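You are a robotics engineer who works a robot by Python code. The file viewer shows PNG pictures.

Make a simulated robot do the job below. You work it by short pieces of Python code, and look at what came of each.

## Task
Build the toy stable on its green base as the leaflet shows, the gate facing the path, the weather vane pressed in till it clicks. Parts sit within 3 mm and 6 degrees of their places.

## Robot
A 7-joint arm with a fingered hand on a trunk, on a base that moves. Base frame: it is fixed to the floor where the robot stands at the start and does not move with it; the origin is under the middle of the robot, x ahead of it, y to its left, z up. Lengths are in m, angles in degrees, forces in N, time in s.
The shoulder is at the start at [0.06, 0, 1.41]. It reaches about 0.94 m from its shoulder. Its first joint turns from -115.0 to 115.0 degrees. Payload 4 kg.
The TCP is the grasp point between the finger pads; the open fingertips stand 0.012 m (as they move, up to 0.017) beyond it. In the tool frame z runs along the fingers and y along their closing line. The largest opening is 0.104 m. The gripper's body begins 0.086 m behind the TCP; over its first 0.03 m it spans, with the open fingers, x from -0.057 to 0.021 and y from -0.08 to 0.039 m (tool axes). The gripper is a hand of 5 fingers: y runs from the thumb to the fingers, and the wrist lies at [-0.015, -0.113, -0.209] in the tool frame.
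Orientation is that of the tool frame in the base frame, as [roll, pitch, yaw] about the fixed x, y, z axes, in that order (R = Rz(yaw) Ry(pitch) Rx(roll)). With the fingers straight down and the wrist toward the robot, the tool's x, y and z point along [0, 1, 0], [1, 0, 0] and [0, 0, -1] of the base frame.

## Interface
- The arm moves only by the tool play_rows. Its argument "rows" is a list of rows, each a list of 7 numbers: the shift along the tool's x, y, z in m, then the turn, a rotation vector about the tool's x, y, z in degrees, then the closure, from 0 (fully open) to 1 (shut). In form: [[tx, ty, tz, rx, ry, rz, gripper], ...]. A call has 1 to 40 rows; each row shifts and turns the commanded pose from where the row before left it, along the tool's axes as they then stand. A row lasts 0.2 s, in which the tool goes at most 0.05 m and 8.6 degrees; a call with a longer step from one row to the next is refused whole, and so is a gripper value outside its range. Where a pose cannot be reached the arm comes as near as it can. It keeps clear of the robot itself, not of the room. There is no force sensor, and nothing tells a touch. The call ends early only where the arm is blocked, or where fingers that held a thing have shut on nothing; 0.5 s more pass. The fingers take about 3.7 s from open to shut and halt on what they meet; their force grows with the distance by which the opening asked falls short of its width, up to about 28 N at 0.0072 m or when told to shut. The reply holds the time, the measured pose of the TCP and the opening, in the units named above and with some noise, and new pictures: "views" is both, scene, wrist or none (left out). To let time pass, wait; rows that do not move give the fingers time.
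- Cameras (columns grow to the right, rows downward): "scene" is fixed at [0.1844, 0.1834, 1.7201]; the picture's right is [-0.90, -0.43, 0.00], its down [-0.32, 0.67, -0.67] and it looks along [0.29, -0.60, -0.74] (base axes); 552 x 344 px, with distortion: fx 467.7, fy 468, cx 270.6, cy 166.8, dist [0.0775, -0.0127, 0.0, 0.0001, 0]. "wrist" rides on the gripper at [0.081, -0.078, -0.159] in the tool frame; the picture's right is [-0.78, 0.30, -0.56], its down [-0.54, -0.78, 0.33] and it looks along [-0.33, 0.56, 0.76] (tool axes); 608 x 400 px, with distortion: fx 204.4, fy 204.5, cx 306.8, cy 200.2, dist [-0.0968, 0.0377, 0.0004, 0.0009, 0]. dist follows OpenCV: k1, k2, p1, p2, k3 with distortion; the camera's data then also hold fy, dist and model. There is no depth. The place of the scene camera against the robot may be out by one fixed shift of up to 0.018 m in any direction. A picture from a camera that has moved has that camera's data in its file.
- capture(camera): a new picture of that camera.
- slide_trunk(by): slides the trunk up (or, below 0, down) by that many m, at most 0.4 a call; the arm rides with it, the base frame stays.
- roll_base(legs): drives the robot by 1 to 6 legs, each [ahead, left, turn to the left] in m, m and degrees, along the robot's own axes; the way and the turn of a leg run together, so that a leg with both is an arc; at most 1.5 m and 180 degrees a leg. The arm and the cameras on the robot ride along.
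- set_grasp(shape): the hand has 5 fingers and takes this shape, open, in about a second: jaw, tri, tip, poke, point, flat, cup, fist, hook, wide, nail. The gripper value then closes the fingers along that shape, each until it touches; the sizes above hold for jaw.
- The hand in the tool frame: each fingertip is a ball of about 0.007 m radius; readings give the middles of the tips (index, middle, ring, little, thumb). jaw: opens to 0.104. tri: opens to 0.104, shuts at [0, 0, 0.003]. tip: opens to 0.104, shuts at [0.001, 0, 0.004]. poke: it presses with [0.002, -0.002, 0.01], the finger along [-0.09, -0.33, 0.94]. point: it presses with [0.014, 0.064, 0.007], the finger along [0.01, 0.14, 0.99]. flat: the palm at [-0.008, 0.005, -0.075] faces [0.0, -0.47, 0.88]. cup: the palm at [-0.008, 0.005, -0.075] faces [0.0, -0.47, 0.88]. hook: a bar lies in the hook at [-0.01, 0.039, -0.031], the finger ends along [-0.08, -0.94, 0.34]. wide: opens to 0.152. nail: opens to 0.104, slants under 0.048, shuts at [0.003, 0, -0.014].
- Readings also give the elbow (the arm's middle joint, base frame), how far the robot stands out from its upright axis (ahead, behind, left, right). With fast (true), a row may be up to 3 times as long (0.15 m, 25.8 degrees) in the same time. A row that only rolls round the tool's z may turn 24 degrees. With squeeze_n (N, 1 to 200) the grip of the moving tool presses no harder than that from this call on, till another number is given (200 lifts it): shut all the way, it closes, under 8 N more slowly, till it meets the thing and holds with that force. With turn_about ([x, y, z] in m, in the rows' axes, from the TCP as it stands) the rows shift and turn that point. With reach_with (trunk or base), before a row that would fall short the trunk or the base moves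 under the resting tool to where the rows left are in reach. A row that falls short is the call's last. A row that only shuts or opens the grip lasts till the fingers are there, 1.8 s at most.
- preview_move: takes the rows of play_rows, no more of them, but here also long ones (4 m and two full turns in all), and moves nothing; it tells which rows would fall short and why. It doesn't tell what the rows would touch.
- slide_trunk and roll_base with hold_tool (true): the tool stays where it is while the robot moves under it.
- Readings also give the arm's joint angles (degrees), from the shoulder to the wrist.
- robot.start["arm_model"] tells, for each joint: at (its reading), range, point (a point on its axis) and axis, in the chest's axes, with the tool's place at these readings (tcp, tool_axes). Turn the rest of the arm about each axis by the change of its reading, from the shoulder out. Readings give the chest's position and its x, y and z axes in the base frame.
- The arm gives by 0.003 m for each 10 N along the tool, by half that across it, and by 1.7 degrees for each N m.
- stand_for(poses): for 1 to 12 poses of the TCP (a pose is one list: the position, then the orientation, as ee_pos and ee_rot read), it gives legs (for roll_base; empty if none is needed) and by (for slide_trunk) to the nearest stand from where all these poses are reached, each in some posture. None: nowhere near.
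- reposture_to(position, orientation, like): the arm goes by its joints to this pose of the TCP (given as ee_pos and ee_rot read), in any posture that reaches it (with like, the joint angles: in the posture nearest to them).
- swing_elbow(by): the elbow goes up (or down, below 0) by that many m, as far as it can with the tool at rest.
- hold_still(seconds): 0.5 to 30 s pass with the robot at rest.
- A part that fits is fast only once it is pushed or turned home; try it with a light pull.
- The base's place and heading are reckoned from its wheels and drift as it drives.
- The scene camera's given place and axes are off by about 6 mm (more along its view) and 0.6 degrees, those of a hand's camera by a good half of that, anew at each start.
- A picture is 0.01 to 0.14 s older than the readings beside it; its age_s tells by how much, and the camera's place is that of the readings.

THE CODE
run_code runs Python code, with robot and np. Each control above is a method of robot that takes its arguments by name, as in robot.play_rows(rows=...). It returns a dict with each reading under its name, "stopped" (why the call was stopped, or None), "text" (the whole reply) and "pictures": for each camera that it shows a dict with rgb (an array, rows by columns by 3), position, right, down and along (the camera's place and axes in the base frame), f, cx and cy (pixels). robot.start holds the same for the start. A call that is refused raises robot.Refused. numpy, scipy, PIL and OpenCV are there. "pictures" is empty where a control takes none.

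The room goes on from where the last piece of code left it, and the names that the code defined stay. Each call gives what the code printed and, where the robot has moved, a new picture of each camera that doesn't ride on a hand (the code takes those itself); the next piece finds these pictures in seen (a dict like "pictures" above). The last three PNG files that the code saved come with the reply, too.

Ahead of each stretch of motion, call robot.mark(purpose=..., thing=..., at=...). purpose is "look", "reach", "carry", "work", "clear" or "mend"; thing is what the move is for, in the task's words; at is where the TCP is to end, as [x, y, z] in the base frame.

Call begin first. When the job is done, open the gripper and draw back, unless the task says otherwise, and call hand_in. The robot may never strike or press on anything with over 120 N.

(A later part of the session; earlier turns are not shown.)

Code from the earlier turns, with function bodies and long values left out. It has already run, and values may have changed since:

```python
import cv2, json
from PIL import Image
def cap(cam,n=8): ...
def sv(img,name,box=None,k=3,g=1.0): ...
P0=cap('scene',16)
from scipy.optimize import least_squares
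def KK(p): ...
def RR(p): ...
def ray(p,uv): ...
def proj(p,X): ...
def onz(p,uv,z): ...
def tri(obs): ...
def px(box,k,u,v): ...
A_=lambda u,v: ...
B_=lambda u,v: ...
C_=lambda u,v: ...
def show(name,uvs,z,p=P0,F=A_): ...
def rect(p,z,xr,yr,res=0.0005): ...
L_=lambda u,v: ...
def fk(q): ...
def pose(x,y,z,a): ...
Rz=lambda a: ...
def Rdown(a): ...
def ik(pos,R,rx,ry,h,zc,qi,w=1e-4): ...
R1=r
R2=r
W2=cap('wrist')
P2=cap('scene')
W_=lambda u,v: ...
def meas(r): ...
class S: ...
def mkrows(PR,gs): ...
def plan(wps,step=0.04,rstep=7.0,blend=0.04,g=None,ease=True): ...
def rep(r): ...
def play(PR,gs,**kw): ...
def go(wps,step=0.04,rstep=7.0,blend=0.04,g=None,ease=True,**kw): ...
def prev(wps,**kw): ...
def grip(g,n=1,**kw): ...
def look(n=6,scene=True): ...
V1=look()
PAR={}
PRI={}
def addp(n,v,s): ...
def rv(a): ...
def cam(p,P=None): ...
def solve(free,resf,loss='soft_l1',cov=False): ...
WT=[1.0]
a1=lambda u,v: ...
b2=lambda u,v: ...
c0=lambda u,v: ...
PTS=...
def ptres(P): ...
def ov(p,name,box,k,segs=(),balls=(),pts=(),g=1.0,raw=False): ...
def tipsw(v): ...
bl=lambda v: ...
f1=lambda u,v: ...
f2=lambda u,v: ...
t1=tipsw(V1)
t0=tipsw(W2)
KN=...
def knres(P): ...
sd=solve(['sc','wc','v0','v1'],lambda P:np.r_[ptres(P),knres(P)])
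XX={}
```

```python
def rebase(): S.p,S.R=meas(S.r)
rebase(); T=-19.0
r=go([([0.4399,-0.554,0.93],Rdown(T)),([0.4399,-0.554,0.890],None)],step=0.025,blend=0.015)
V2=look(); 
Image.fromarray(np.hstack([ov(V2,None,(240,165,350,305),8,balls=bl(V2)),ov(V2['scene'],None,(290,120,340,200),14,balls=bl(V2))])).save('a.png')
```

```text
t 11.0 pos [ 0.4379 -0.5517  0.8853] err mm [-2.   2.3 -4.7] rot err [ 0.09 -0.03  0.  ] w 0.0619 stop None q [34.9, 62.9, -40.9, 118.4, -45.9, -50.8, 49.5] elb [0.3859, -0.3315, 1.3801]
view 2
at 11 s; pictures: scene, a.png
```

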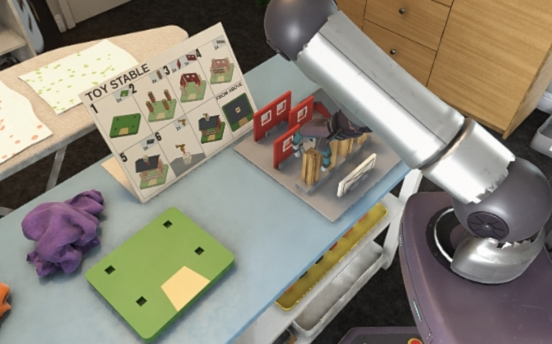

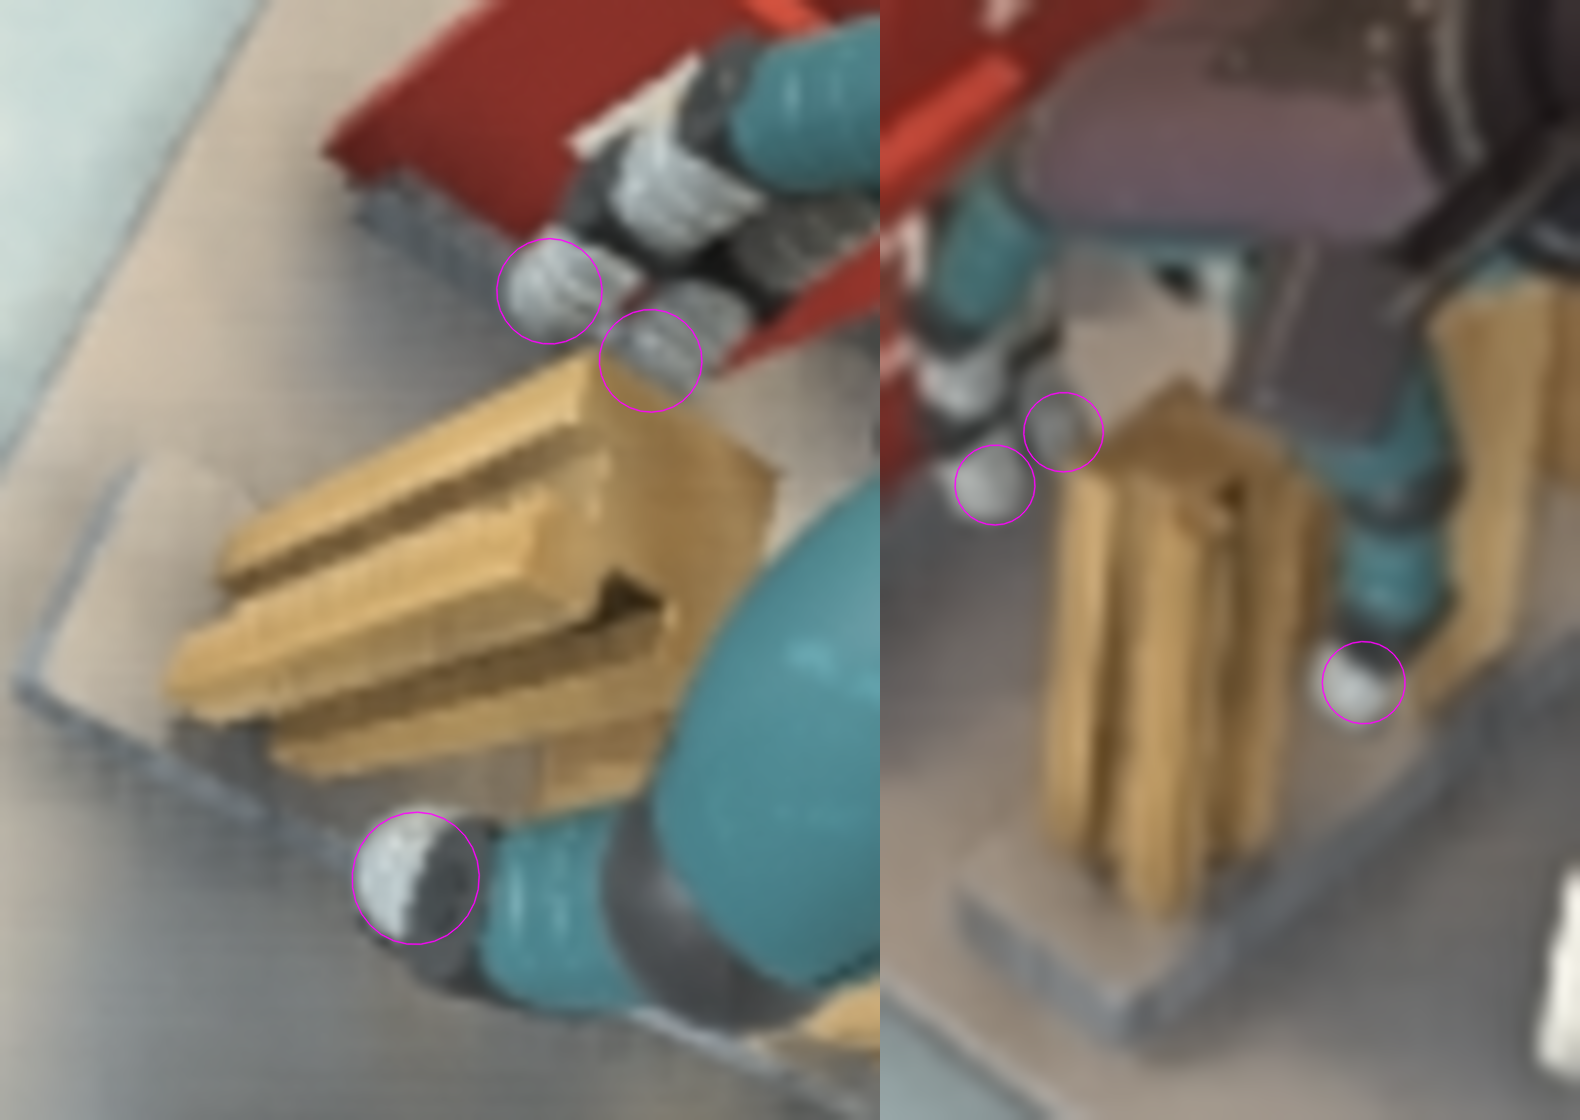

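```python
def fkchk(r):
    p,R,_=fk(np.array(r['joint angles'])); C=np.array(r['chest axes']).T
    print('fk-meas mm',np.round((np.array(r['chest position'])+C@p-r['ee_pos'])*1e3,1),r['chest position'],r['chest axes'][2],r['trunk travel left (down, up)'],r['robot x, y, heading'])
for r in (robot.start,R1,R2,S.r): fkchk(r)
from scipy.ndimage import map_coordinates, gaussian_filter1d
def xf(pr,X): return np.asarray(X)@(rv([pr[3],pr[4],0])@Rz(pr[5])).T+pr[:3]
def Rz(a):
    c,s=np.cos(np.radians(a)),np.sin(np.radians(a)); return np.array([[c,-s,0],[s,c,0],[0,0,1.]])
def samp(img,uv,order=1): return np.stack([map_coordinates(img[...,c],[uv[...,1],uv[...,0]],order=order,mode='nearest') for c in range(3)],-1)
CL={'wood':lambda c:(c[...,0]>c[...,2]*1.45)&(c[...,1]>c[...,2]*1.2)&(c[...,0]>c[...,1]*1.05)&(c[...,0]<c[...,1]*1.6),
    'red':lambda c:(c[...,0]>c[...,1]*1.8)&(c[...,0]>c[...,2]*1.8),
    'green':lambda c:(c[...,1]>c[...,0]*1.1)&(c[...,1]>c[...,2]*1.45)&(c[...,1]>75),
    'white':lambda c:(c.min(-1)>135)&(c[...,0]>c[...,2]*.98)&(c[...,0]<c[...,2]*1.3),
    'dark':lambda c:c.max(-1)<95,'sand':lambda c:(c[...,0]>c[...,1])&(c[...,0]>170)&(c[...,2]<c[...,0]*.8),'any':lambda c:np.ones(c.shape[:-1],bool)}
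for k in list(CL): CL['!'+k]=(lambda f:lambda c:~f(c))(CL[k])
def detect(p,segs,inn,cin,cout,rng=2.0,off=2.0,sp=2.0,mg=1.5):
    """segs (n,2,3) world; inn (n,3) a direction toward the inside; gives samples (segment, t, uv, normal)"""
    q=cam(p); H,Wd=p['rgb'].shape[:2]; out=[]
    if 'up' not in p: p['up']=cv2.resize(p['rgb'].astype(np.float32),None,fx=3,fy=3,interpolation=cv2.INTER_CUBIC)
    for i,s in enumerate(segs):
        if min((s[0]-q['position'])@q['along'],(s[1]-q['position'])@q['along'])<0.05: continue
        e=proj(q,s); Lp=np.linalg.norm(e[1]-e[0])
        if Lp<2*mg+.3 or Lp>700: continue
        t=np.linspace(mg/Lp,1-mg/Lp,int(np.clip(Lp/sp,2,24))); X=s[0]+t[:,None]*(s[1]-s[0]); uv=proj(q,X)
        d=proj(q,X+1e-3*(s[1]-s[0]))-uv; d/=np.linalg.norm(d,axis=1)[:,None]; n=np.stack([-d[:,1],d[:,0]],1)
        n*=np.sign(np.sum((proj(q,X+1e-4*inn[i])-uv)*n,1))[:,None]
        ss=np.arange(-rng-off-.5,rng+off+.51,.125); U=uv[:,None]+ss[None,:,None]*n[:,None]
        c=samp(p['up'],U*3+1); g=np.linalg.norm(gaussian_filter1d(c,3,axis=1,order=1)*[.9,1.3,.6],axis=2)*8; o=int(off*8)
        ok=np.roll(CL[cin](c),-o,1)&np.roll(CL[cout](c),o,1)&(np.abs(ss)<=rng)&(g>=np.roll(g,1,1))&(g>=np.roll(g,-1,1))&(g>10)
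        for j in range(len(t)):
            if not ok[j].any() or not(3<uv[j,0]<Wd-4 and 3<uv[j,1]<H-4): continue
            k=np.argmax(g[j]*ok[j]); a,b,c_=g[j,k-1:k+2]; out.append((i,t[j],*(uv[j]+n[j]*(ss[k]+.125*.5*(a-c_)/(a-2*b+c_-1e-9))),*n[j]))
    return np.array(out).reshape(-1,6)
def eres(q,segs,E):
    if not len(E): return np.zeros(0)
    s=segs[E[:,0].astype(int)]; return np.sum((proj(q,s[:,0]+E[:,1:2]*(s[:,1]-s[:,0]))-E[:,2:4])*E[:,4:6],1)
BE=[]
for ax in range(3):
    o=[a for a in range(3) if a!=ax]
    for s1 in(-1,1):
        for s2 in(-1,1):
            n1=np.eye(3)[o[0]]*s1;n2=np.eye(3)[o[1]]*s2; BE.append((n1+n2-np.eye(3)[ax],n1+n2+np.eye(3)[ax],n1,n2))
BE=np.array(BE)
def boxsegs(pr,dim): return xf(pr,BE[:,:2]*np.array(dim)/2+[0,0,dim[2]/2])
def boxsil(p,pr,dim):
    sg=boxsegs(pr,dim); o=cam(p)['position']; n1=xf(pr,BE[:,2])-pr[:3];n2=xf(pr,BE[:,3])-pr[:3]; v=o-sg.mean(1)
    return np.where((np.sum(n1*v,1)>0)!=(np.sum(n2*v,1)>0))[0],-(n1+n2)
addp('dpost',[.0285,.100],[.002,.003]); addp('dside',[.007,.089,.1],[.002,.004,.004]); addp('dback',[.007,.139,.1],[.002,.004,.004]); addp('dgate',[.007,.139,.05],[.002,.004,.004])
DIM={'dpost':lambda P:P['dpost'][[0,0,1]]}
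for k in('dside','dback','dgate'): DIM[k]=(lambda k:lambda P:P[k])(k)
COL={'dpost':'wood','dside':'red','dback':'red','dgate':'white'}
OBS={}
def vid(p): return p.get('id',id(p))
def obsbox(p,name,dk,rng=2.0,skip=(),cout=None):
    dim=DIM[dk](PAR); ii,inn=boxsil(p,PAR[name],dim); ii=np.array([i for i in ii if i not in skip]); f=lambda P:boxsegs(P[name],DIM[dk](P))[ii]
    OBS[(vid(p),name)]=(p,f,detect(p,f(PAR),inn[ii],COL[dk],cout or '!'+COL[dk],rng))
addp('base',[.6637,-.195,.8055,0,0,-16.4],[.02,.02,.02,.05,.05,3]); addp('dbase',[.110,.160,.018],[.003,.003,.002])
HS={'BR':(1,-1),'FL':(-1,1),'BL':(1,1),'FR':(-1,-1)}
SQ=np.array([[[-1,-1,0],[1,-1,0]],[[1,-1,0],[1,1,0]],[[1,1,0],[-1,1,0]],[[-1,1,0],[-1,-1,0]]],float)
def holeloc(h,P): return np.array([HS[h][0]*P['dbase'][0]/2,HS[h][1]*P['dbase'][1]/2,0])
def hole(h,b='base'): return xf(PAR[b],holeloc(h,PAR))
def obsholes(p,hs,rng=2.0,b='base'):
    f=lambda P:xf(P[b],np.concatenate([SQ*P['dbase'][2]/2+holeloc(h,P) for h in hs]))
    OBS[(vid(p),b)]=(p,f,detect(p,f(PAR),np.concatenate([SQ.mean(1)]*len(hs))@Rz(PAR[b][5]).T,'green','any',rng))
def obsres(P,keys=None,sig=0.5):
    C={};out=[]
    for k in (keys or OBS):
        p,f,E=OBS[k]
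        if k[0] not in C: C[k[0]]=cam(p,P)
        out.append(eres(C[k[0]],f(P),E)/sig)
    return np.concatenate(out)
def stat(keys=None):
    for k in (keys or OBS):
        r=obsres(PAR,[k],1); print(k,len(r),'mean %.2f mad %.2f'%(np.median(r),np.median(np.abs(r))) if len(r) else '')
def ovo(p,box,k,name=None,extra=(),**kw):
    ks=[o for kk,o in OBS.items() if kk[0]==vid(p)]
    return ov(p,name,box,k,segs=[s for o in ks for s in o[1](PAR)]+list(extra),pts=[e[2:4] for o in ks for e in o[2]],**kw)
def hst(name,*ims):
    h=max(i.shape[0] for i in ims); Image.fromarray(np.hstack([np.pad(i,((0,h-i.shape[0]),(0,4),(0,0))) for i in ims])).save(name)
P0['id']='s0'
def addv(v): addp('v%d'%v['id'],[0]*6,[.0003]*3+[.06]*3); v['scene']['id']='s%d'%v['id']
addv(V2)
for i in range(4): addp('p%d'%(i+1),[*(np.array([.4399,-.554,.805])+Rz(T)@[0,-.068*i,0]),0,0,T],[.01,.01,.01,.1,.1,3])
for it in range(3):
    rg=[3,2,1.5][it]
    for p in (P0,W2,V1,V2): obsbox(p,'p1','dpost',rg)
    for p in (P0,W2,V1): obsbox(p,'p2','dpost',rg); obsbox(p,'p4','dpost',rg)
    for p in (P0,W2): obsbox(p,'p3','dpost',rg)
    for p in (P0,W2,V1,V2): obsholes(p,list(HS),rg)
    sd=solve(['sc','wc','v0','v1','v2','base','dbase','dpost','p1','p2','p3','p4'],lambda P:np.r_[ptres(P),knres(P),obsres(P)])
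for k in sd: print(k,PAR[k],sd[k])
stat()
hst('a.png',ovo(V2,(250,195,350,285),8),ovo(V1,(220,195,320,285),8)); hst('b.png',ovo(P0,(290,100,380,195),8),ovo(W2,(260,120,360,255),7))
```

```text
fk-meas mm [-10.1   0.4  -0.7] [0.0145, -0.0028, 1.4112] [0.0105, -0.0013, 0.9999] [-0.99, 0.0] [-0.0001, 0.0029, -0.0]
fk-meas mm [-11.   -3.1  -0.8] [0.0351, -0.3187, 1.4098] [0.0072, -0.003, 1.0] [-0.99, 0.0] [0.0263, -0.3163, 26.7]
fk-meas mm [-11.4  -4.8  -0.8] [0.0356, -0.3199, 1.2207] [0.0076, -0.0034, 1.0] [-0.8, 0.19] [0.0265, -0.3165, 26.7]
fk-meas mm [-12.1  -3.9   3.9] [0.0336, -0.3182, 1.2227] [0.0083, -0.0025, 1.0] [-0.8, 0.19] [0.0265, -0.3165, 26.7]
sc [ 0.0102 -0.0024 -0.0084 -0.0511 -0.2734  0.3613] [0.0032 0.0036 0.0037 0.1754 0.1657 0.1227]
wc [-0.0026 -0.0008 -0.0019 -0.6689  0.2793  0.3116] [0.0006 0.0006 0.0016 0.0969 0.0984 0.1291]
v0 [ 0.0002 -0.      0.0002 -0.0315 -0.0241 -0.01  ] [0.0003 0.0003 0.0003 0.0531 0.0544 0.0472]
v1 [-0.0004  0.0001  0.0001  0.0666 -0.0138 -0.0165] [0.0002 0.0002 0.0003 0.0505 0.0517 0.046 ]
v2 [ 0.0003  0.     -0.0003 -0.0326  0.0149  0.0101] [0.0002 0.0002 0.0003 0.0549 0.0536 0.0545]
base [  0.6623  -0.1976   0.8046   0.0066  -0.0098 -16.6442] [0.0014 0.0017 0.0013 0.0489 0.0486 0.1668]
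dbase [0.1093 0.159  0.0164] [0.0004 0.0006 0.0001]
dpost [0.0292 0.099 ] [0.0001 0.0005]
p1 [  0.4401  -0.5546   0.8065   0.0212  -0.0122 -19.1197] [0.0005 0.0007 0.001  0.0891 0.0847 0.565 ]
p2 [  0.4177  -0.6178   0.8065   0.0252  -0.0143 -17.9658] [0.0005 0.0006 0.001  0.0951 0.0945 1.018 ]
p3 [  0.3955  -0.6815   0.8068  -0.0137   0.0108 -19.3682] [0.0007 0.0006 0.0011 0.0982 0.0981 1.1448]
p4 [  0.3732  -0.746    0.8057  -0.012    0.0427 -17.5176] [0.0006 0.0005 0.001  0.0976 0.0931 0.6766]
('s0', 'p1') 34 mean 0.04 mad 0.13
(0, 'p1') 53 mean -0.05 mad 0.14
(1, 'p1') 60 mean -0.02 mad 0.18
(2, 'p1') 73 mean 0.09 mad 0.20
('s0', 'p2') 22 mean 0.01 mad 0.09
('s0', 'p4') 28 mean 0.07 mad 0.22
(0, 'p2') 48 mean -0.21 mad 0.30
(0, 'p4') 32 mean 0.01 mad 0.44
(1, 'p2') 24 mean 0.05 mad 0.20
(1, 'p4') 53 mean 0.02 mad 0.40
('s0', 'p3') 20 mean 0.07 mad 0.14
(0, 'p3') 36 mean -0.16 mad 0.52
('s0', 'base') 50 mean 0.05 mad 0.08
(0, 'base') 32 mean -0.04 mad 0.16
(1, 'base') 60 mean -0.01 mad 0.12
(2, 'base') 3 mean 0.33 mad 0.33
at 11 s; pictures: a.png, b.png
```

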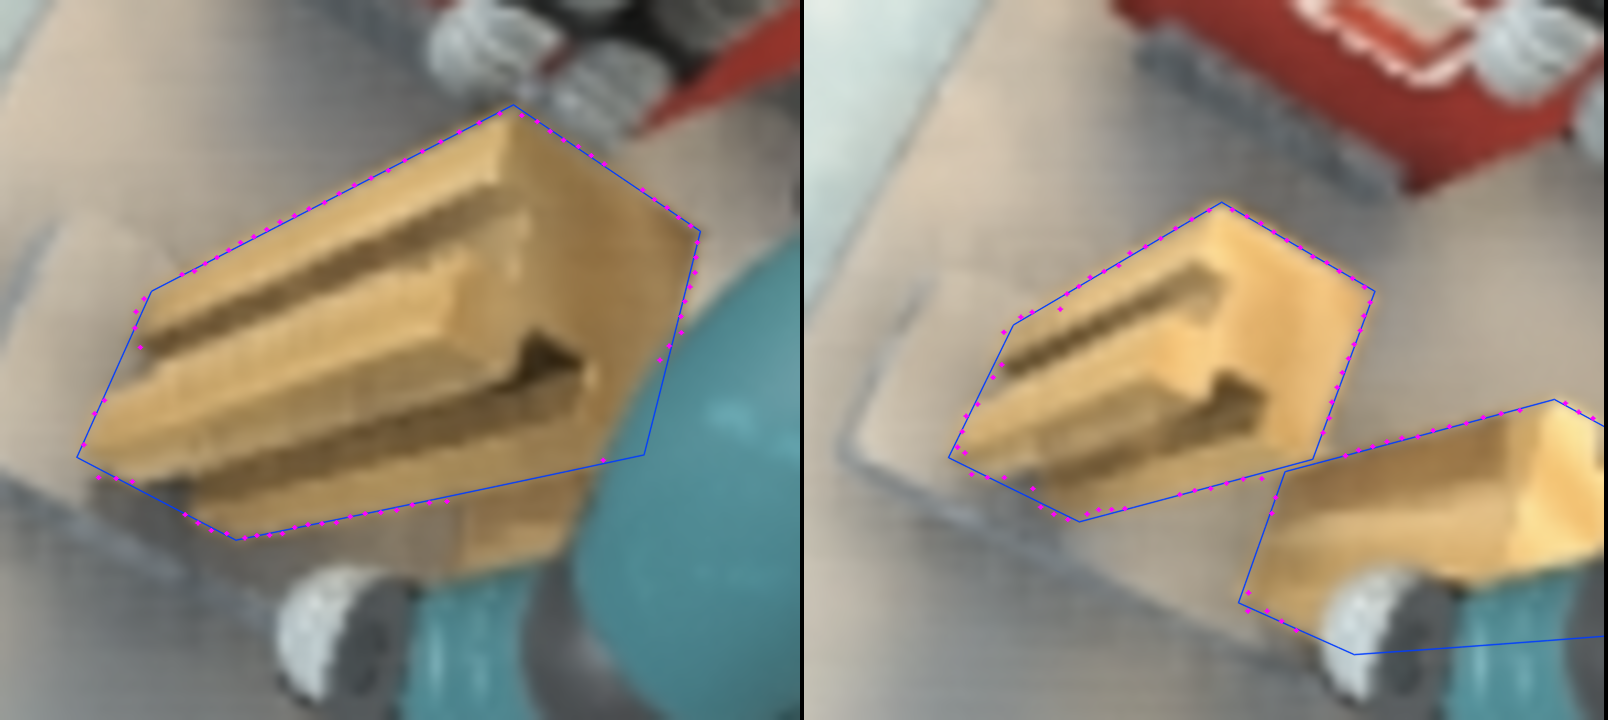

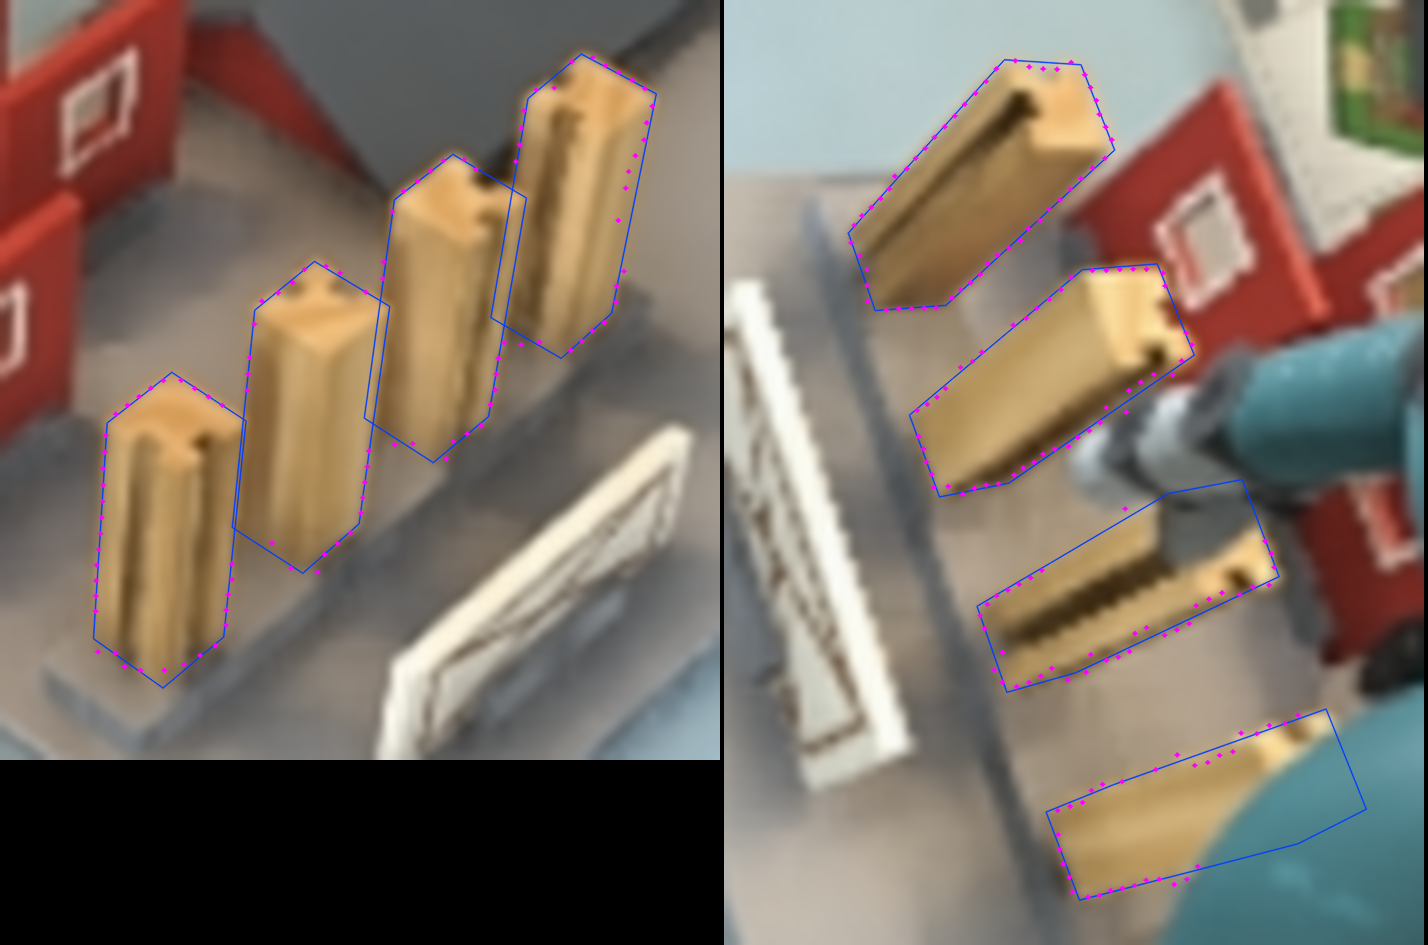

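```python
def nudge(target,R=None):
    """commanded pose that brings the measured pose to the target"""
    p,Rm=meas(S.r); return S.p+np.array(target)-p,(None if R is None else R@Rm.T@S.R)
r=go([nudge([.4406,-.5548,.8855],Rdown(-19.1))],g=0.6)
```

```text
t 11.8 pos [ 0.4406 -0.5541  0.8849] err mm [-2.   3.  -5.3] rot err [ 0.19 -0.07  0.2 ] w 0.0416 stop None q [35.2, 63.0, -40.8, 117.7, -46.4, -50.5, 49.9] elb [0.3883, -0.3364, 1.3804]
at 12 s; pictures: scene
```

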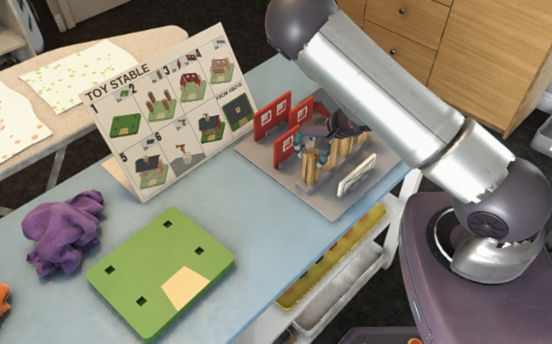

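```python
r=grip(1.0,squeeze_n=18); print(r['fingertips'])
def look(n=6):
    w=cap('wrist',n); w['tp'],w['tR']=meas(S.r); w['cp'],w['cR']=S.p.copy(),S.R.copy(); w['tips']=np.array(S.r['fingertips']); w['r']=S.r; S.views.append(w); w['id']=len(S.views)-1
    w['scene']=cap('scene',n); addv(w); print('view',w['id']); return w
def around(p,X,hw,hh):
    u,v=proj(cam(p),X)[0]; H,Wd=p['rgb'].shape[:2]; u=int(np.clip(u,hw,Wd-hw));v=int(np.clip(v,hh,H-hh)); return (u-hw,v-hh,u+hw,v+hh)
def fitbox(v,name,dk,init,sig=[.004]*3+[3,3,4],rngs=(3,2,1.5),skip=(),ps=None,cout=None):
    addp(name,init,sig); ps=ps or (v,v['scene']); ks=[(vid(p),name) for p in ps]
    for rg in rngs:
        for p in ps: obsbox(p,name,dk,rg,skip,cout)
        sd=solve([name],lambda P:obsres(P,ks))
    print(name,PAR[name],sd[name]); stat(ks); return PAR[name]
def Rof(pr): return rv([pr[3],pr[4],0])@Rz(pr[5])
def prof(p,R):
    z=R[:,2]; ax=np.cross([0,0,1],z); a=np.degrees(np.arcsin(np.linalg.norm(ax)))*ax/(np.linalg.norm(ax)+1e-12); M=rv(a).T@R
    return np.r_[p,a[:2],np.degrees(np.arctan2(M[1,0],M[0,0]))]
def inhand(v,name): return v['tR'].T@(PAR[name][:3]-v['tp']),v['tR'].T@Rof(PAR[name])
def pred(v,G): return prof(v['tp']+v['tR']@G[0],v['tR']@G[1])
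V3=look(); fitbox(V3,'h3','dpost',PAR['p1']); G=inhand(V3,'h3'); print(G)
def two(v,X,name='a.png',a=55,b=35,ka=8,kb=10,**kw): hst(name,ovo(v,around(v,X,a,a),ka,**kw),ovo(v['scene'],around(v['scene'],X,b,int(a*ka/kb)),kb,**kw))
two(V3,V3['tp']-[0,0,.02])
```

```text
t 13.2 pos [ 0.4409 -0.5542  0.8848] err mm [-1.7  2.9 -5.4] rot err [ 0.19 -0.07  0.2 ] w 0.0214 stop None q [35.2, 63.0, -40.8, 117.7, -46.3, -50.5, 49.9] elb [0.3865, -0.3384, 1.3816]
[[0.0089, 0.0172, 0.0039], [-0.0085, 0.0189, 0.0043], [-0.0253, -0.0066, -0.0603], [-0.0357, -0.0082, -0.0667], [-0.0004, -0.0192, 0.0031]]
view 3
h3 [  0.4388  -0.5566   0.8053  -0.6071   0.3842 -18.1497] [0.0002 0.0004 0.0008 0.3334 0.224  0.7306]
(3, 'h3') 71 mean 0.01 mad 0.22
('s3', 'h3') 33 mean 0.10 mad 0.37
(array([-0.0031, -0.0012,  0.0794]), array([[ 0.0131,  0.9998,  0.0139],
       [ 0.9999, -0.0131,  0.0029],
       [ 0.0031,  0.0139, -0.9999]]))
at 13 s; pictures: scene, a.png
```

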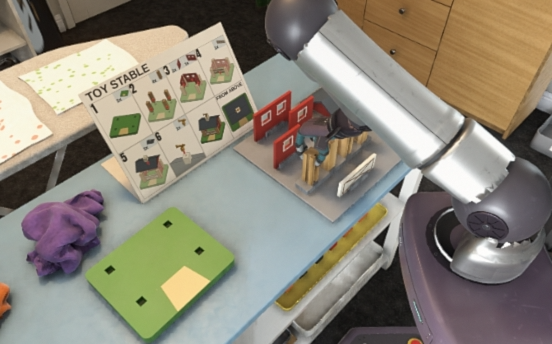

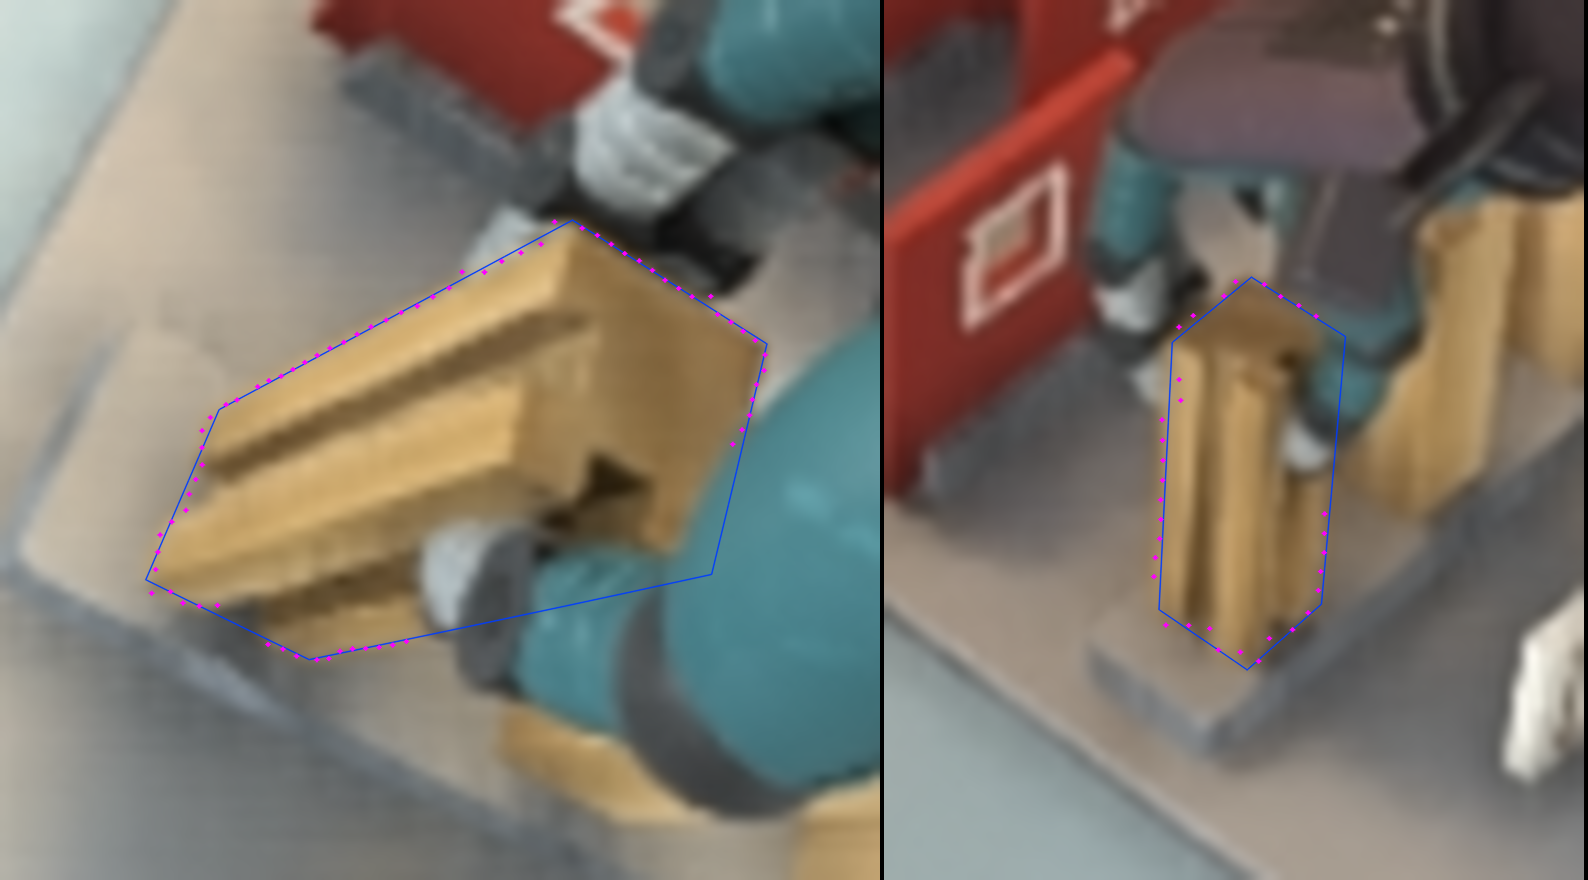

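```python
H=hole('BR'); print(H)
robot.mark(purpose='carry',thing='back right post',at=[float(H[0]),float(H[1]),0.884])
Bq=-16.6
tp,tR=nudge([H[0],H[1]+.002,0.925],Rdown(Bq-0.5))
go([(S.p+[0,0,.075],None),(tp+[0,0,.02],tR),(tp,None)],blend=0.04)
V4=look(); fitbox(V4,'h4','dpost',pred(V4,G)); G=inhand(V4,'h4'); print(G); fkchk(S.r)
obsholes(V4,list(HS),4)
two(V4,V4['tp']-[0,0,.05],a=60,b=30); ovo(V4,(0,0,608,400),2.5,'w.png');
```

```text
[ 0.6919 -0.2894  0.8046]
t 16.3 pos [ 0.6914 -0.2887  0.9282] err mm [-2.2  1.6 -2.2] rot err [ 0.1  -0.03  0.3 ] w 0.0213 stop None q [12.1, 55.8, -17.0, 89.7, -53.0, 1.9, 78.6] elb [0.36, -0.2152, 1.416]
view 4
h4 [  0.6889  -0.2916   0.8466  -0.9481   1.1843 -15.9064] [0.0002 0.0003 0.0007 0.3019 0.2193 0.7352]
(4, 'h4') 73 mean 0.13 mad 0.22
('s4', 'h4') 35 mean -0.39 mad 0.56
(array([-0.0033, -0.0016,  0.0816]), array([[ 0.0189,  0.9996,  0.0201],
       [ 0.9997, -0.0192,  0.0149],
       [ 0.0153,  0.0198, -0.9997]]))
fk-meas mm [-11.6  -2.8   5.2] [0.0354, -0.3168, 1.2209] [0.009, -0.0014, 1.0] [-0.8, 0.19] [0.0265, -0.3165, 26.7]
at 16 s; pictures: scene, a.png, w.png
```

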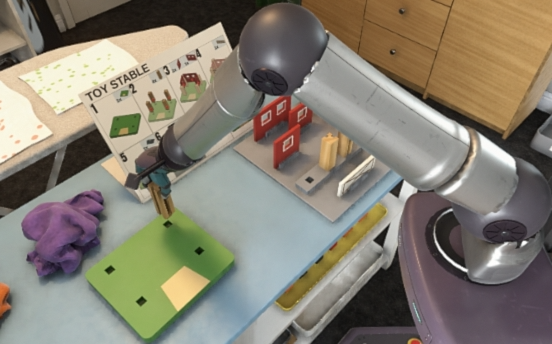

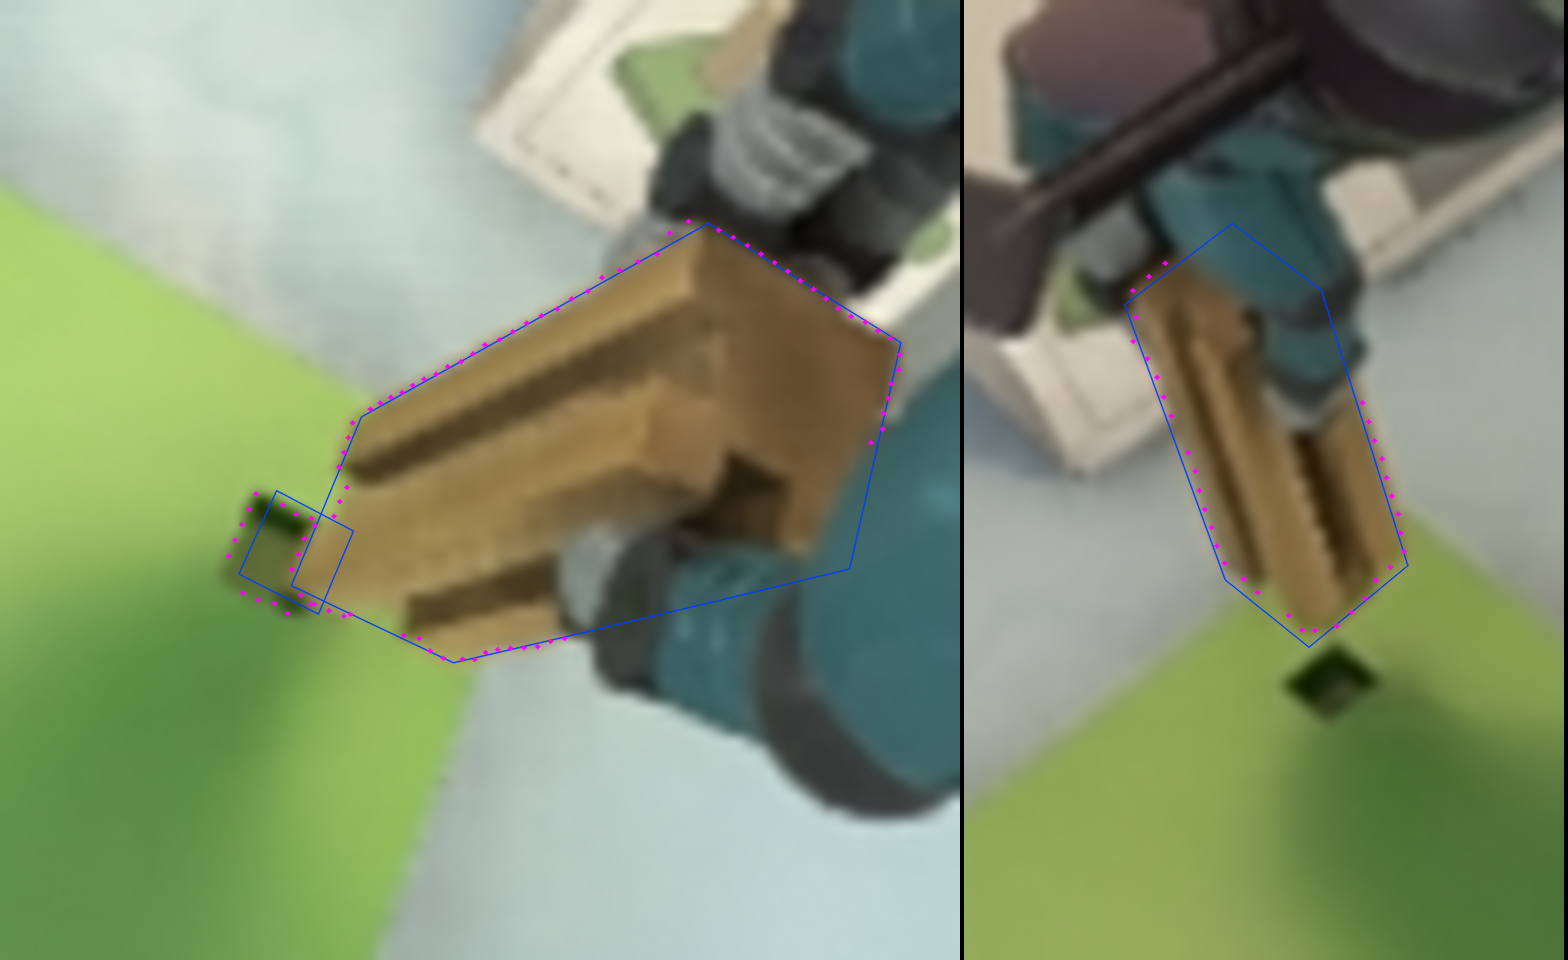

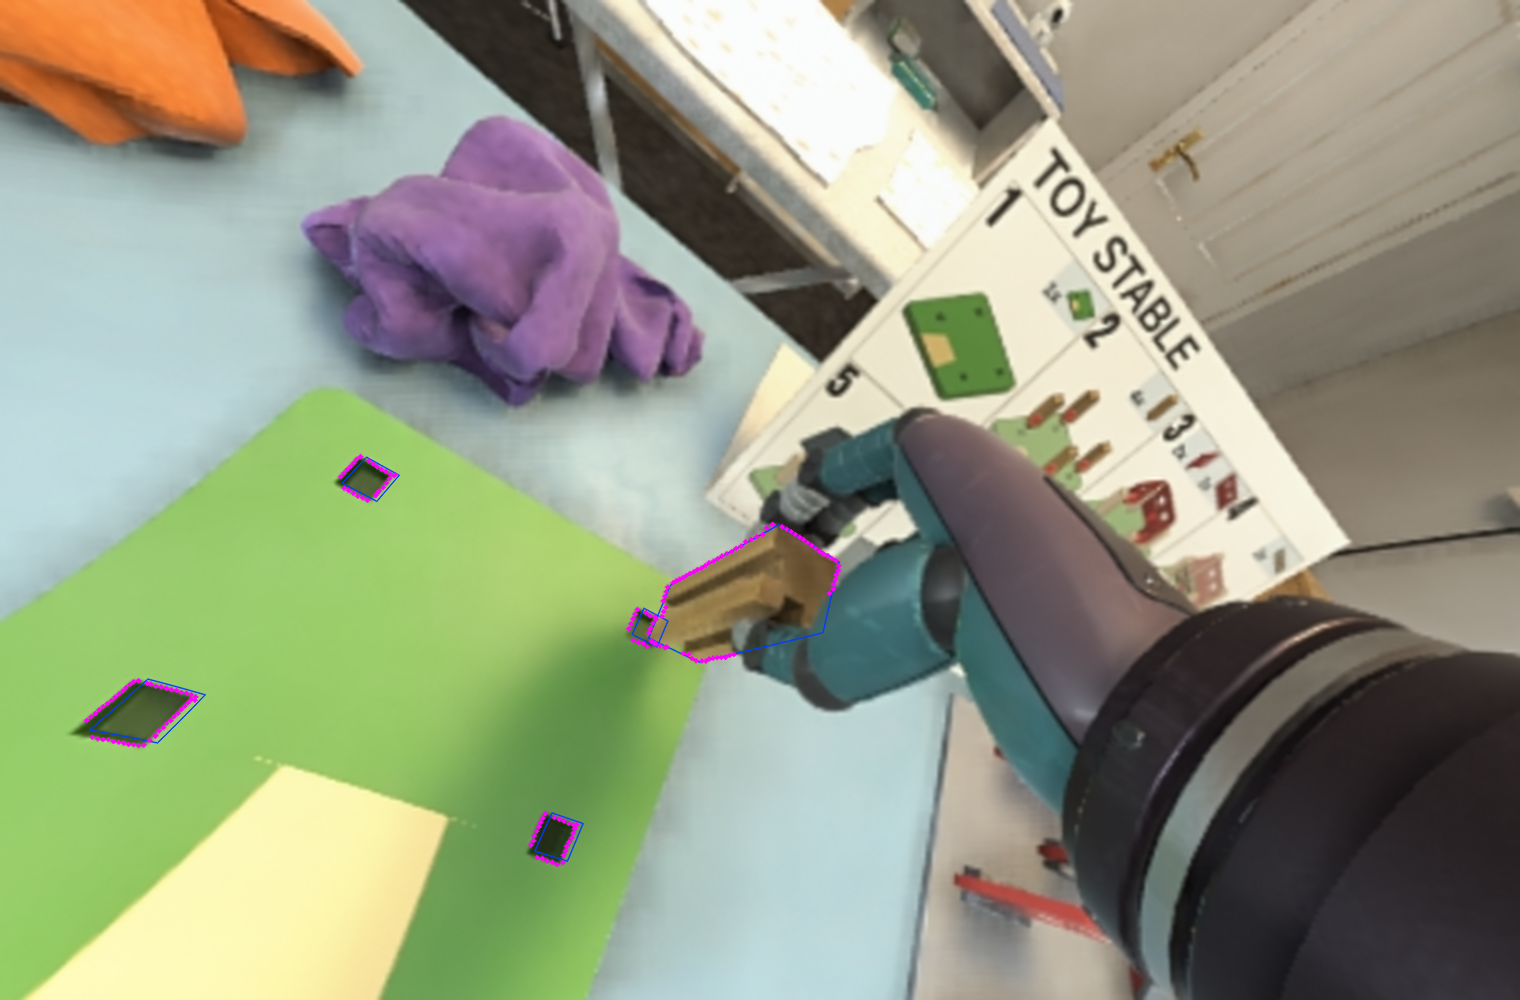

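```python
import time
PTS['leafTR'].append((V4,W_(1351,541))); PTS['leafBL'].append((V4,W_(705,495)))
def obsholes(p,hs,rng=2.0,b='base'):
    f=lambda P:xf(P[b],np.concatenate([SQ*P['dbase'][2]/2+holeloc(h,P) for h in hs]))
    OBS[(vid(p),b)]=(p,f,detect(p,f(PAR),np.concatenate([SQ.mean(1)]*len(hs))@Rz(PAR[b][5]).T,'green','!wood',rng))
def bundle(extra=(),pr=True):
    t=time.time(); free=['sc','wc','dbase','dpost']+['v%d'%k for k in sorted({k[0] for k in OBS if isinstance(k[0],int)})]+sorted({k[1] for k in OBS})+list(extra)
    sd=solve(free,lambda P:np.r_[ptres(P),knres(P),obsres(P)])
    if pr:
        for k in sd: print(k,PAR[k],sd[k])
    print('time',time.time()-t)
obsholes(V4,list(HS),5); bundle(pr=False)
obsholes(V4,list(HS),2)
for p in(V4,V4['scene']): obsbox(p,'h4','dpost',1.5)
bundle(); stat()
for k,ob in PTS.items():
    XX[k],e=tri([(cam(p),uv) for p,uv in ob]); print(k,XX[k],e)
print(inhand(V4,'h4'),inhand(V3,'h3'),knres(PAR))
two(V4,V4['tp']-[0,0,.05],a=60,b=30)
```

```text
time 5.638586759567261
sc [ 0.0047 -0.0005 -0.0051 -0.0549 -0.477   0.1064] [0.0024 0.0027 0.0023 0.1523 0.1287 0.0635]
wc [-0.0025 -0.0003 -0.0038 -0.5334  0.2123  0.029 ] [0.0005 0.0005 0.0012 0.0619 0.0829 0.0691]
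dbase [0.1097 0.1592 0.0167] [0.0002 0.0003 0.0001]
dpost [0.0293 0.0992] [0.0001 0.0004]
v0 [ 0.0002 -0.0003  0.0003 -0.0377 -0.0309 -0.0328] [0.0003 0.0003 0.0003 0.05   0.0515 0.045 ]
v1 [-0.0005  0.0003  0.      0.1026 -0.0061  0.0029] [0.0002 0.0002 0.0002 0.0466 0.0487 0.0428]
v2 [ 0.0001  0.0003 -0.0005 -0.0323  0.0209  0.0138] [0.0002 0.0002 0.0002 0.0537 0.0533 0.0547]
v3 [ 0.0004  0.      0.0001  0.0027 -0.01    0.0008] [0.0002 0.0003 0.0003 0.0598 0.0595 0.06  ]
v4 [ 0.0001 -0.0002  0.0001 -0.0308 -0.0044  0.007 ] [0.0003 0.0003 0.0003 0.0502 0.0565 0.0503]
base [  0.6603  -0.1945   0.8046   0.      -0.0061 -16.3983] [0.0007 0.0008 0.001  0.0474 0.0477 0.077 ]
h3 [  0.4384  -0.5561   0.806   -0.566    0.4975 -17.8133] [0.0005 0.0008 0.0012 0.3796 0.2518 0.7329]
h4 [  0.688   -0.2904   0.8483  -0.8858   1.1568 -15.6192] [0.0006 0.0008 0.0012 0.3361 0.2617 0.6846]
p1 [  0.4393  -0.5538   0.8072   0.0016   0.0014 -18.7672] [0.0004 0.0006 0.0008 0.0877 0.0823 0.5484]
p2 [  0.4172  -0.6171   0.8072   0.0204  -0.012  -17.8729] [0.0005 0.0006 0.0009 0.095  0.0944 1.0142]
p3 [  0.3952  -0.6811   0.8074  -0.0156   0.0111 -19.0456] [0.0006 0.0006 0.001  0.0981 0.0981 1.1349]
p4 [  0.3733  -0.7459   0.8065  -0.0118   0.0484 -17.183 ] [0.0005 0.0005 0.0009 0.0975 0.0928 0.6652]
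time 3.18206787109375
('s0', 'p1') 34 mean 0.02 mad 0.10
(0, 'p1') 53 mean -0.07 mad 0.11
(1, 'p1') 60 mean -0.03 mad 0.18
(2, 'p1') 73 mean 0.09 mad 0.18
('s0', 'p2') 22 mean 0.02 mad 0.11
('s0', 'p4') 28 mean 0.11 mad 0.23
(0, 'p2') 48 mean -0.21 mad 0.30
(0, 'p4') 32 mean -0.00 mad 0.44
(1, 'p2') 24 mean 0.07 mad 0.20
(1, 'p4') 53 mean 0.04 mad 0.42
('s0', 'p3') 20 mean 0.08 mad 0.14
(0, 'p3') 36 mean -0.17 mad 0.54
('s0', 'base') 50 mean 0.12 mad 0.12
(0, 'base') 32 mean 0.01 mad 0.14
(1, 'base') 60 mean 0.11 mad 0.15
(2, 'base') 3 mean 0.35 mad 0.35
(3, 'h3') 71 mean 0.04 mad 0.22
('s3', 'h3') 33 mean 0.03 mad 0.27
(4, 'h4') 69 mean 0.00 mad 0.19
('s4', 'h4') 35 mean 0.05 mad 0.18
(4, 'base') 127 mean -0.03 mad 0.12
hFL [ 0.63   -0.1026  0.8056] [array([-0.1, -0.2]), array([-0.1,  0. ])]
hBL [ 0.7352 -0.1331  0.8046] [array([0.1, 0.2]), array([ 0.1, -0. ])]
hBR [ 0.6902 -0.2861  0.8054] [array([ 0. , -0.1]), array([-0.1,  0. ]), array([ 0.1, -0.2])]
hFR [ 0.5851 -0.2556  0.8048] [array([0., 0.]), array([-0.2, -0.2]), array([1.2, 0.1])]
trayFL [ 0.3446 -0.4713  0.7874] [array([-0.2,  0.2]), array([0.5, 0.1]), array([-0.2,  1. ])]
trayFR [ 0.1903 -0.9195  0.7847] [array([-0., -0.]), array([-0.,  0.])]
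trayBL [ 0.6795 -0.5853  0.7878] [array([0., 0.]), array([ 0., -0.])]
p1BL [ 0.4576 -0.5441  0.9064] [array([0.1, 0.1]), array([0.3, 0. ]), array([-0.3,  0.1])]
p1BR [ 0.4477 -0.5717  0.9065] [array([-0.1,  0. ]), array([0.5, 0. ]), array([-0.6,  0.5])]
p1FR [ 0.4203 -0.5628  0.9062] [array([-0.1,  0.2]), array([0.9, 0.1]), array([-0.9,  0.9])]
p1FL [ 0.4306 -0.536   0.906 ] [array([ 0.3, -0. ]), array([0.1, 0.1]), array([-0.3, -0.5])]
p1bFL [ 0.4306 -0.5358  0.8055] [array([-0.1, -0.1]), array([-0.3, -0.1]), array([0.3, 0. ])]
p1bFR [ 0.4204 -0.5614  0.806 ] [array([-0.5, -0.3]), array([-0.3,  0. ]), array([0.1, 0.5])]
p2FL [ 0.4096 -0.5994  0.9053] [array([-0., -0.]), array([-0.1,  0. ])]
p2BL [ 0.4366 -0.6084  0.9049] [array([-0.1,  0.2]), array([-0.3, -0.1]), array([ 0.7, -0.1])]
s1TL [ 0.542  -0.5626  0.8901] [array([0.1, 0.7]), array([ 0.3, -0.1]), array([ 0.8, -0.2])]
s1TR [ 0.5121 -0.6475  0.89  ] [array([-0., -0.]), array([-0.,  0.])]
s1bL [ 0.5379 -0.5615  0.7934] [array([-0.2, -0.2]), array([-0.1,  0.3])]
bTL [ 0.6332 -0.6311  0.8918] [array([-0.3,  0.7]), array([ 0.3, -0.2]), array([0.8, 0.5])]
bbL [ 0.6302 -0.6302  0.7938] [array([0., 0.]), array([ 0., -0.])]
gTL [ 0.3582 -0.546   0.8424] [array([0.1, 0.2]), array([ 0.3, -0.1])]
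gTR [ 0.3115 -0.6794  0.8404] [array([ 0.1, -0.2]), array([-0.,  0.]), array([-0.3, -0.1])]
gbL [ 0.3549 -0.5452  0.7911] [array([-0., -0.]), array([-0.1,  0. ])]
leafTR [ 0.7978 -0.7678  1.0449] [array([-0.3,  0.1]), array([0., 0.]), array([0.1, 0.1]), array([0.1, 0.2])]
leafBL [ 0.7925 -0.3233  0.786 ] [array([-0.2, -0.3]), array([-0.4,  0.5]), array([-0.5, -1.5]), array([-0. ,  0.5])]
(array([-0.0025, -0.0028,  0.0799]), array([[ 0.024 ,  0.9995,  0.0189],
       [ 0.9996, -0.0242,  0.0148],
       [ 0.0152,  0.0186, -0.9997]])) (array([-0.0027, -0.0017,  0.0788]), array([[ 0.0189,  0.9997,  0.0139],
       [ 0.9998, -0.019 ,  0.005 ],
       [ 0.0053,  0.0138, -0.9999]])) [-0.4274 -0.851  -0.6269  0.0903 -0.3436 -0.4952 -1.0259  0.0226 -0.1823 -0.7925 -0.4269 -0.6658 -0.971  -1.0106 -0.7372 -0.1954]
at 16 s; pictures: a.png
```

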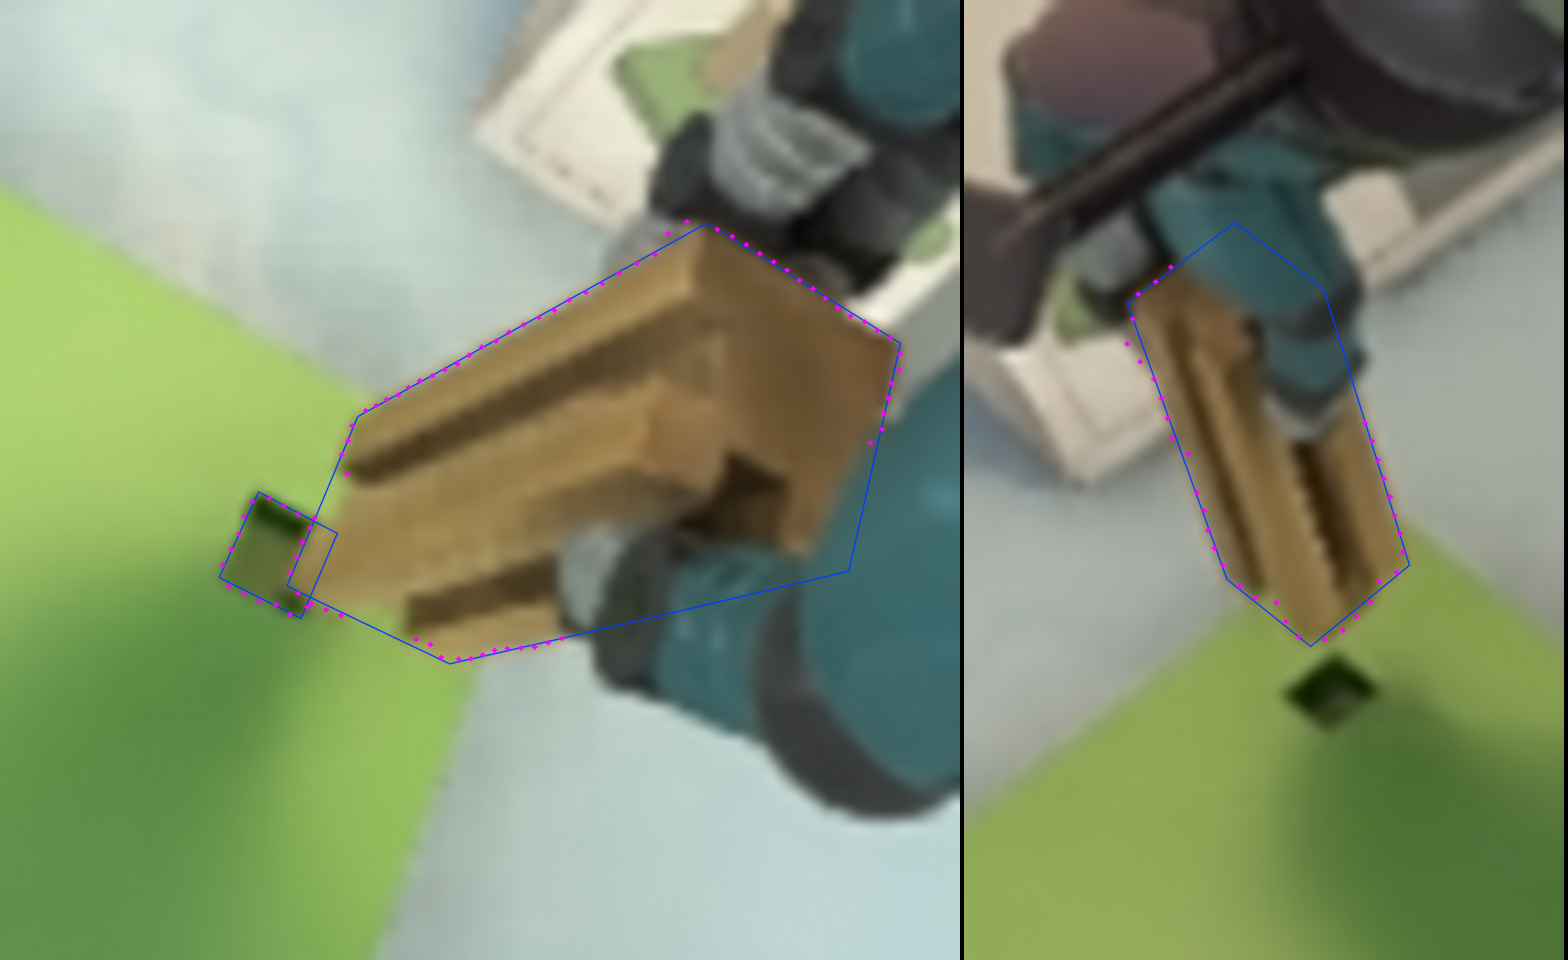

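```python
def aim(v,name,pos,yaw,tilt=(0,0)):
    D=rv([*tilt,0])@Rz(yaw)@Rof(PAR[name]).T; tp=np.array(pos)+D@(v['tp']-PAR[name][:3])
    return v['cp']+tp-v['tp'],D@v['cR']
def rel(name,H):
    d=Rz(PAR['base'][5]).T@(PAR[name][:3]-H); print('rel mm (u,v,z)',np.round(d*1e3,1),'tilt',np.round(Rz(PAR['base'][5]).T[:2,:2]@PAR[name][3:5],2),'dyaw',round(PAR[name][5]-PAR['base'][5],2))
Bq=PAR['base'][5]; H=hole('BR'); rel('h4',H); G=inhand(V4,'h4')
go([aim(V4,'h4',H+[0,0,.021],Bq)],step=0.012)
def lookheld(dk,H,hs=list(HS),**kw):
    global G
    v=look(); n='h%d'%v['id']; v['h']=n
    if hs:
        obsholes(v,hs,2.5); solve(['v%d'%v['id']],lambda P:obsres(P,[(v['id'],'base')])); stat([(v['id'],'base')]); print(PAR['v%d'%v['id']])
    fitbox(v,n,dk,pred(v,G),**kw); G=inhand(v,n); print('G',G[0]); rel(n,H); return v
V5=lookheld('dpost',H); two(V5,V5['tp']-[0,0,.05],a=60,b=30)
```

```text
rel mm (u,v,z) [-1.2 -4.6 43.7] tilt [-1.18  0.86] dyaw 0.78
t 17.7 pos [ 0.6902 -0.2853  0.9051] err mm [-4.2  2.2 -2.7] rot err [-0.01 -0.06  0.07] w 0.0213 stop None q [6.5, 60.6, -24.7, 89.7, -48.6, -3.8, 81.9] elb [0.3646, -0.1837, 1.3908]
view 5
(5, 'base') 131 mean -0.06 mad 0.15
[-0.0005  0.     -0.0005 -0.0443  0.0215  0.0367]
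h5 [  0.6886  -0.2878   0.8257  -0.4144   0.0713 -17.0232] [0.0002 0.0003 0.0008 0.3017 0.2173 0.6946]
(5, 'h5') 71 mean -0.03 mad 0.18
('s5', 'h5') 34 mean -0.01 mad 0.25
G [-0.0043 -0.002   0.0793]
rel mm (u,v,z) [-1.3 -2.  21.1] tilt [-0.42 -0.05] dyaw -0.62
at 18 s; pictures: scene, a.png
```

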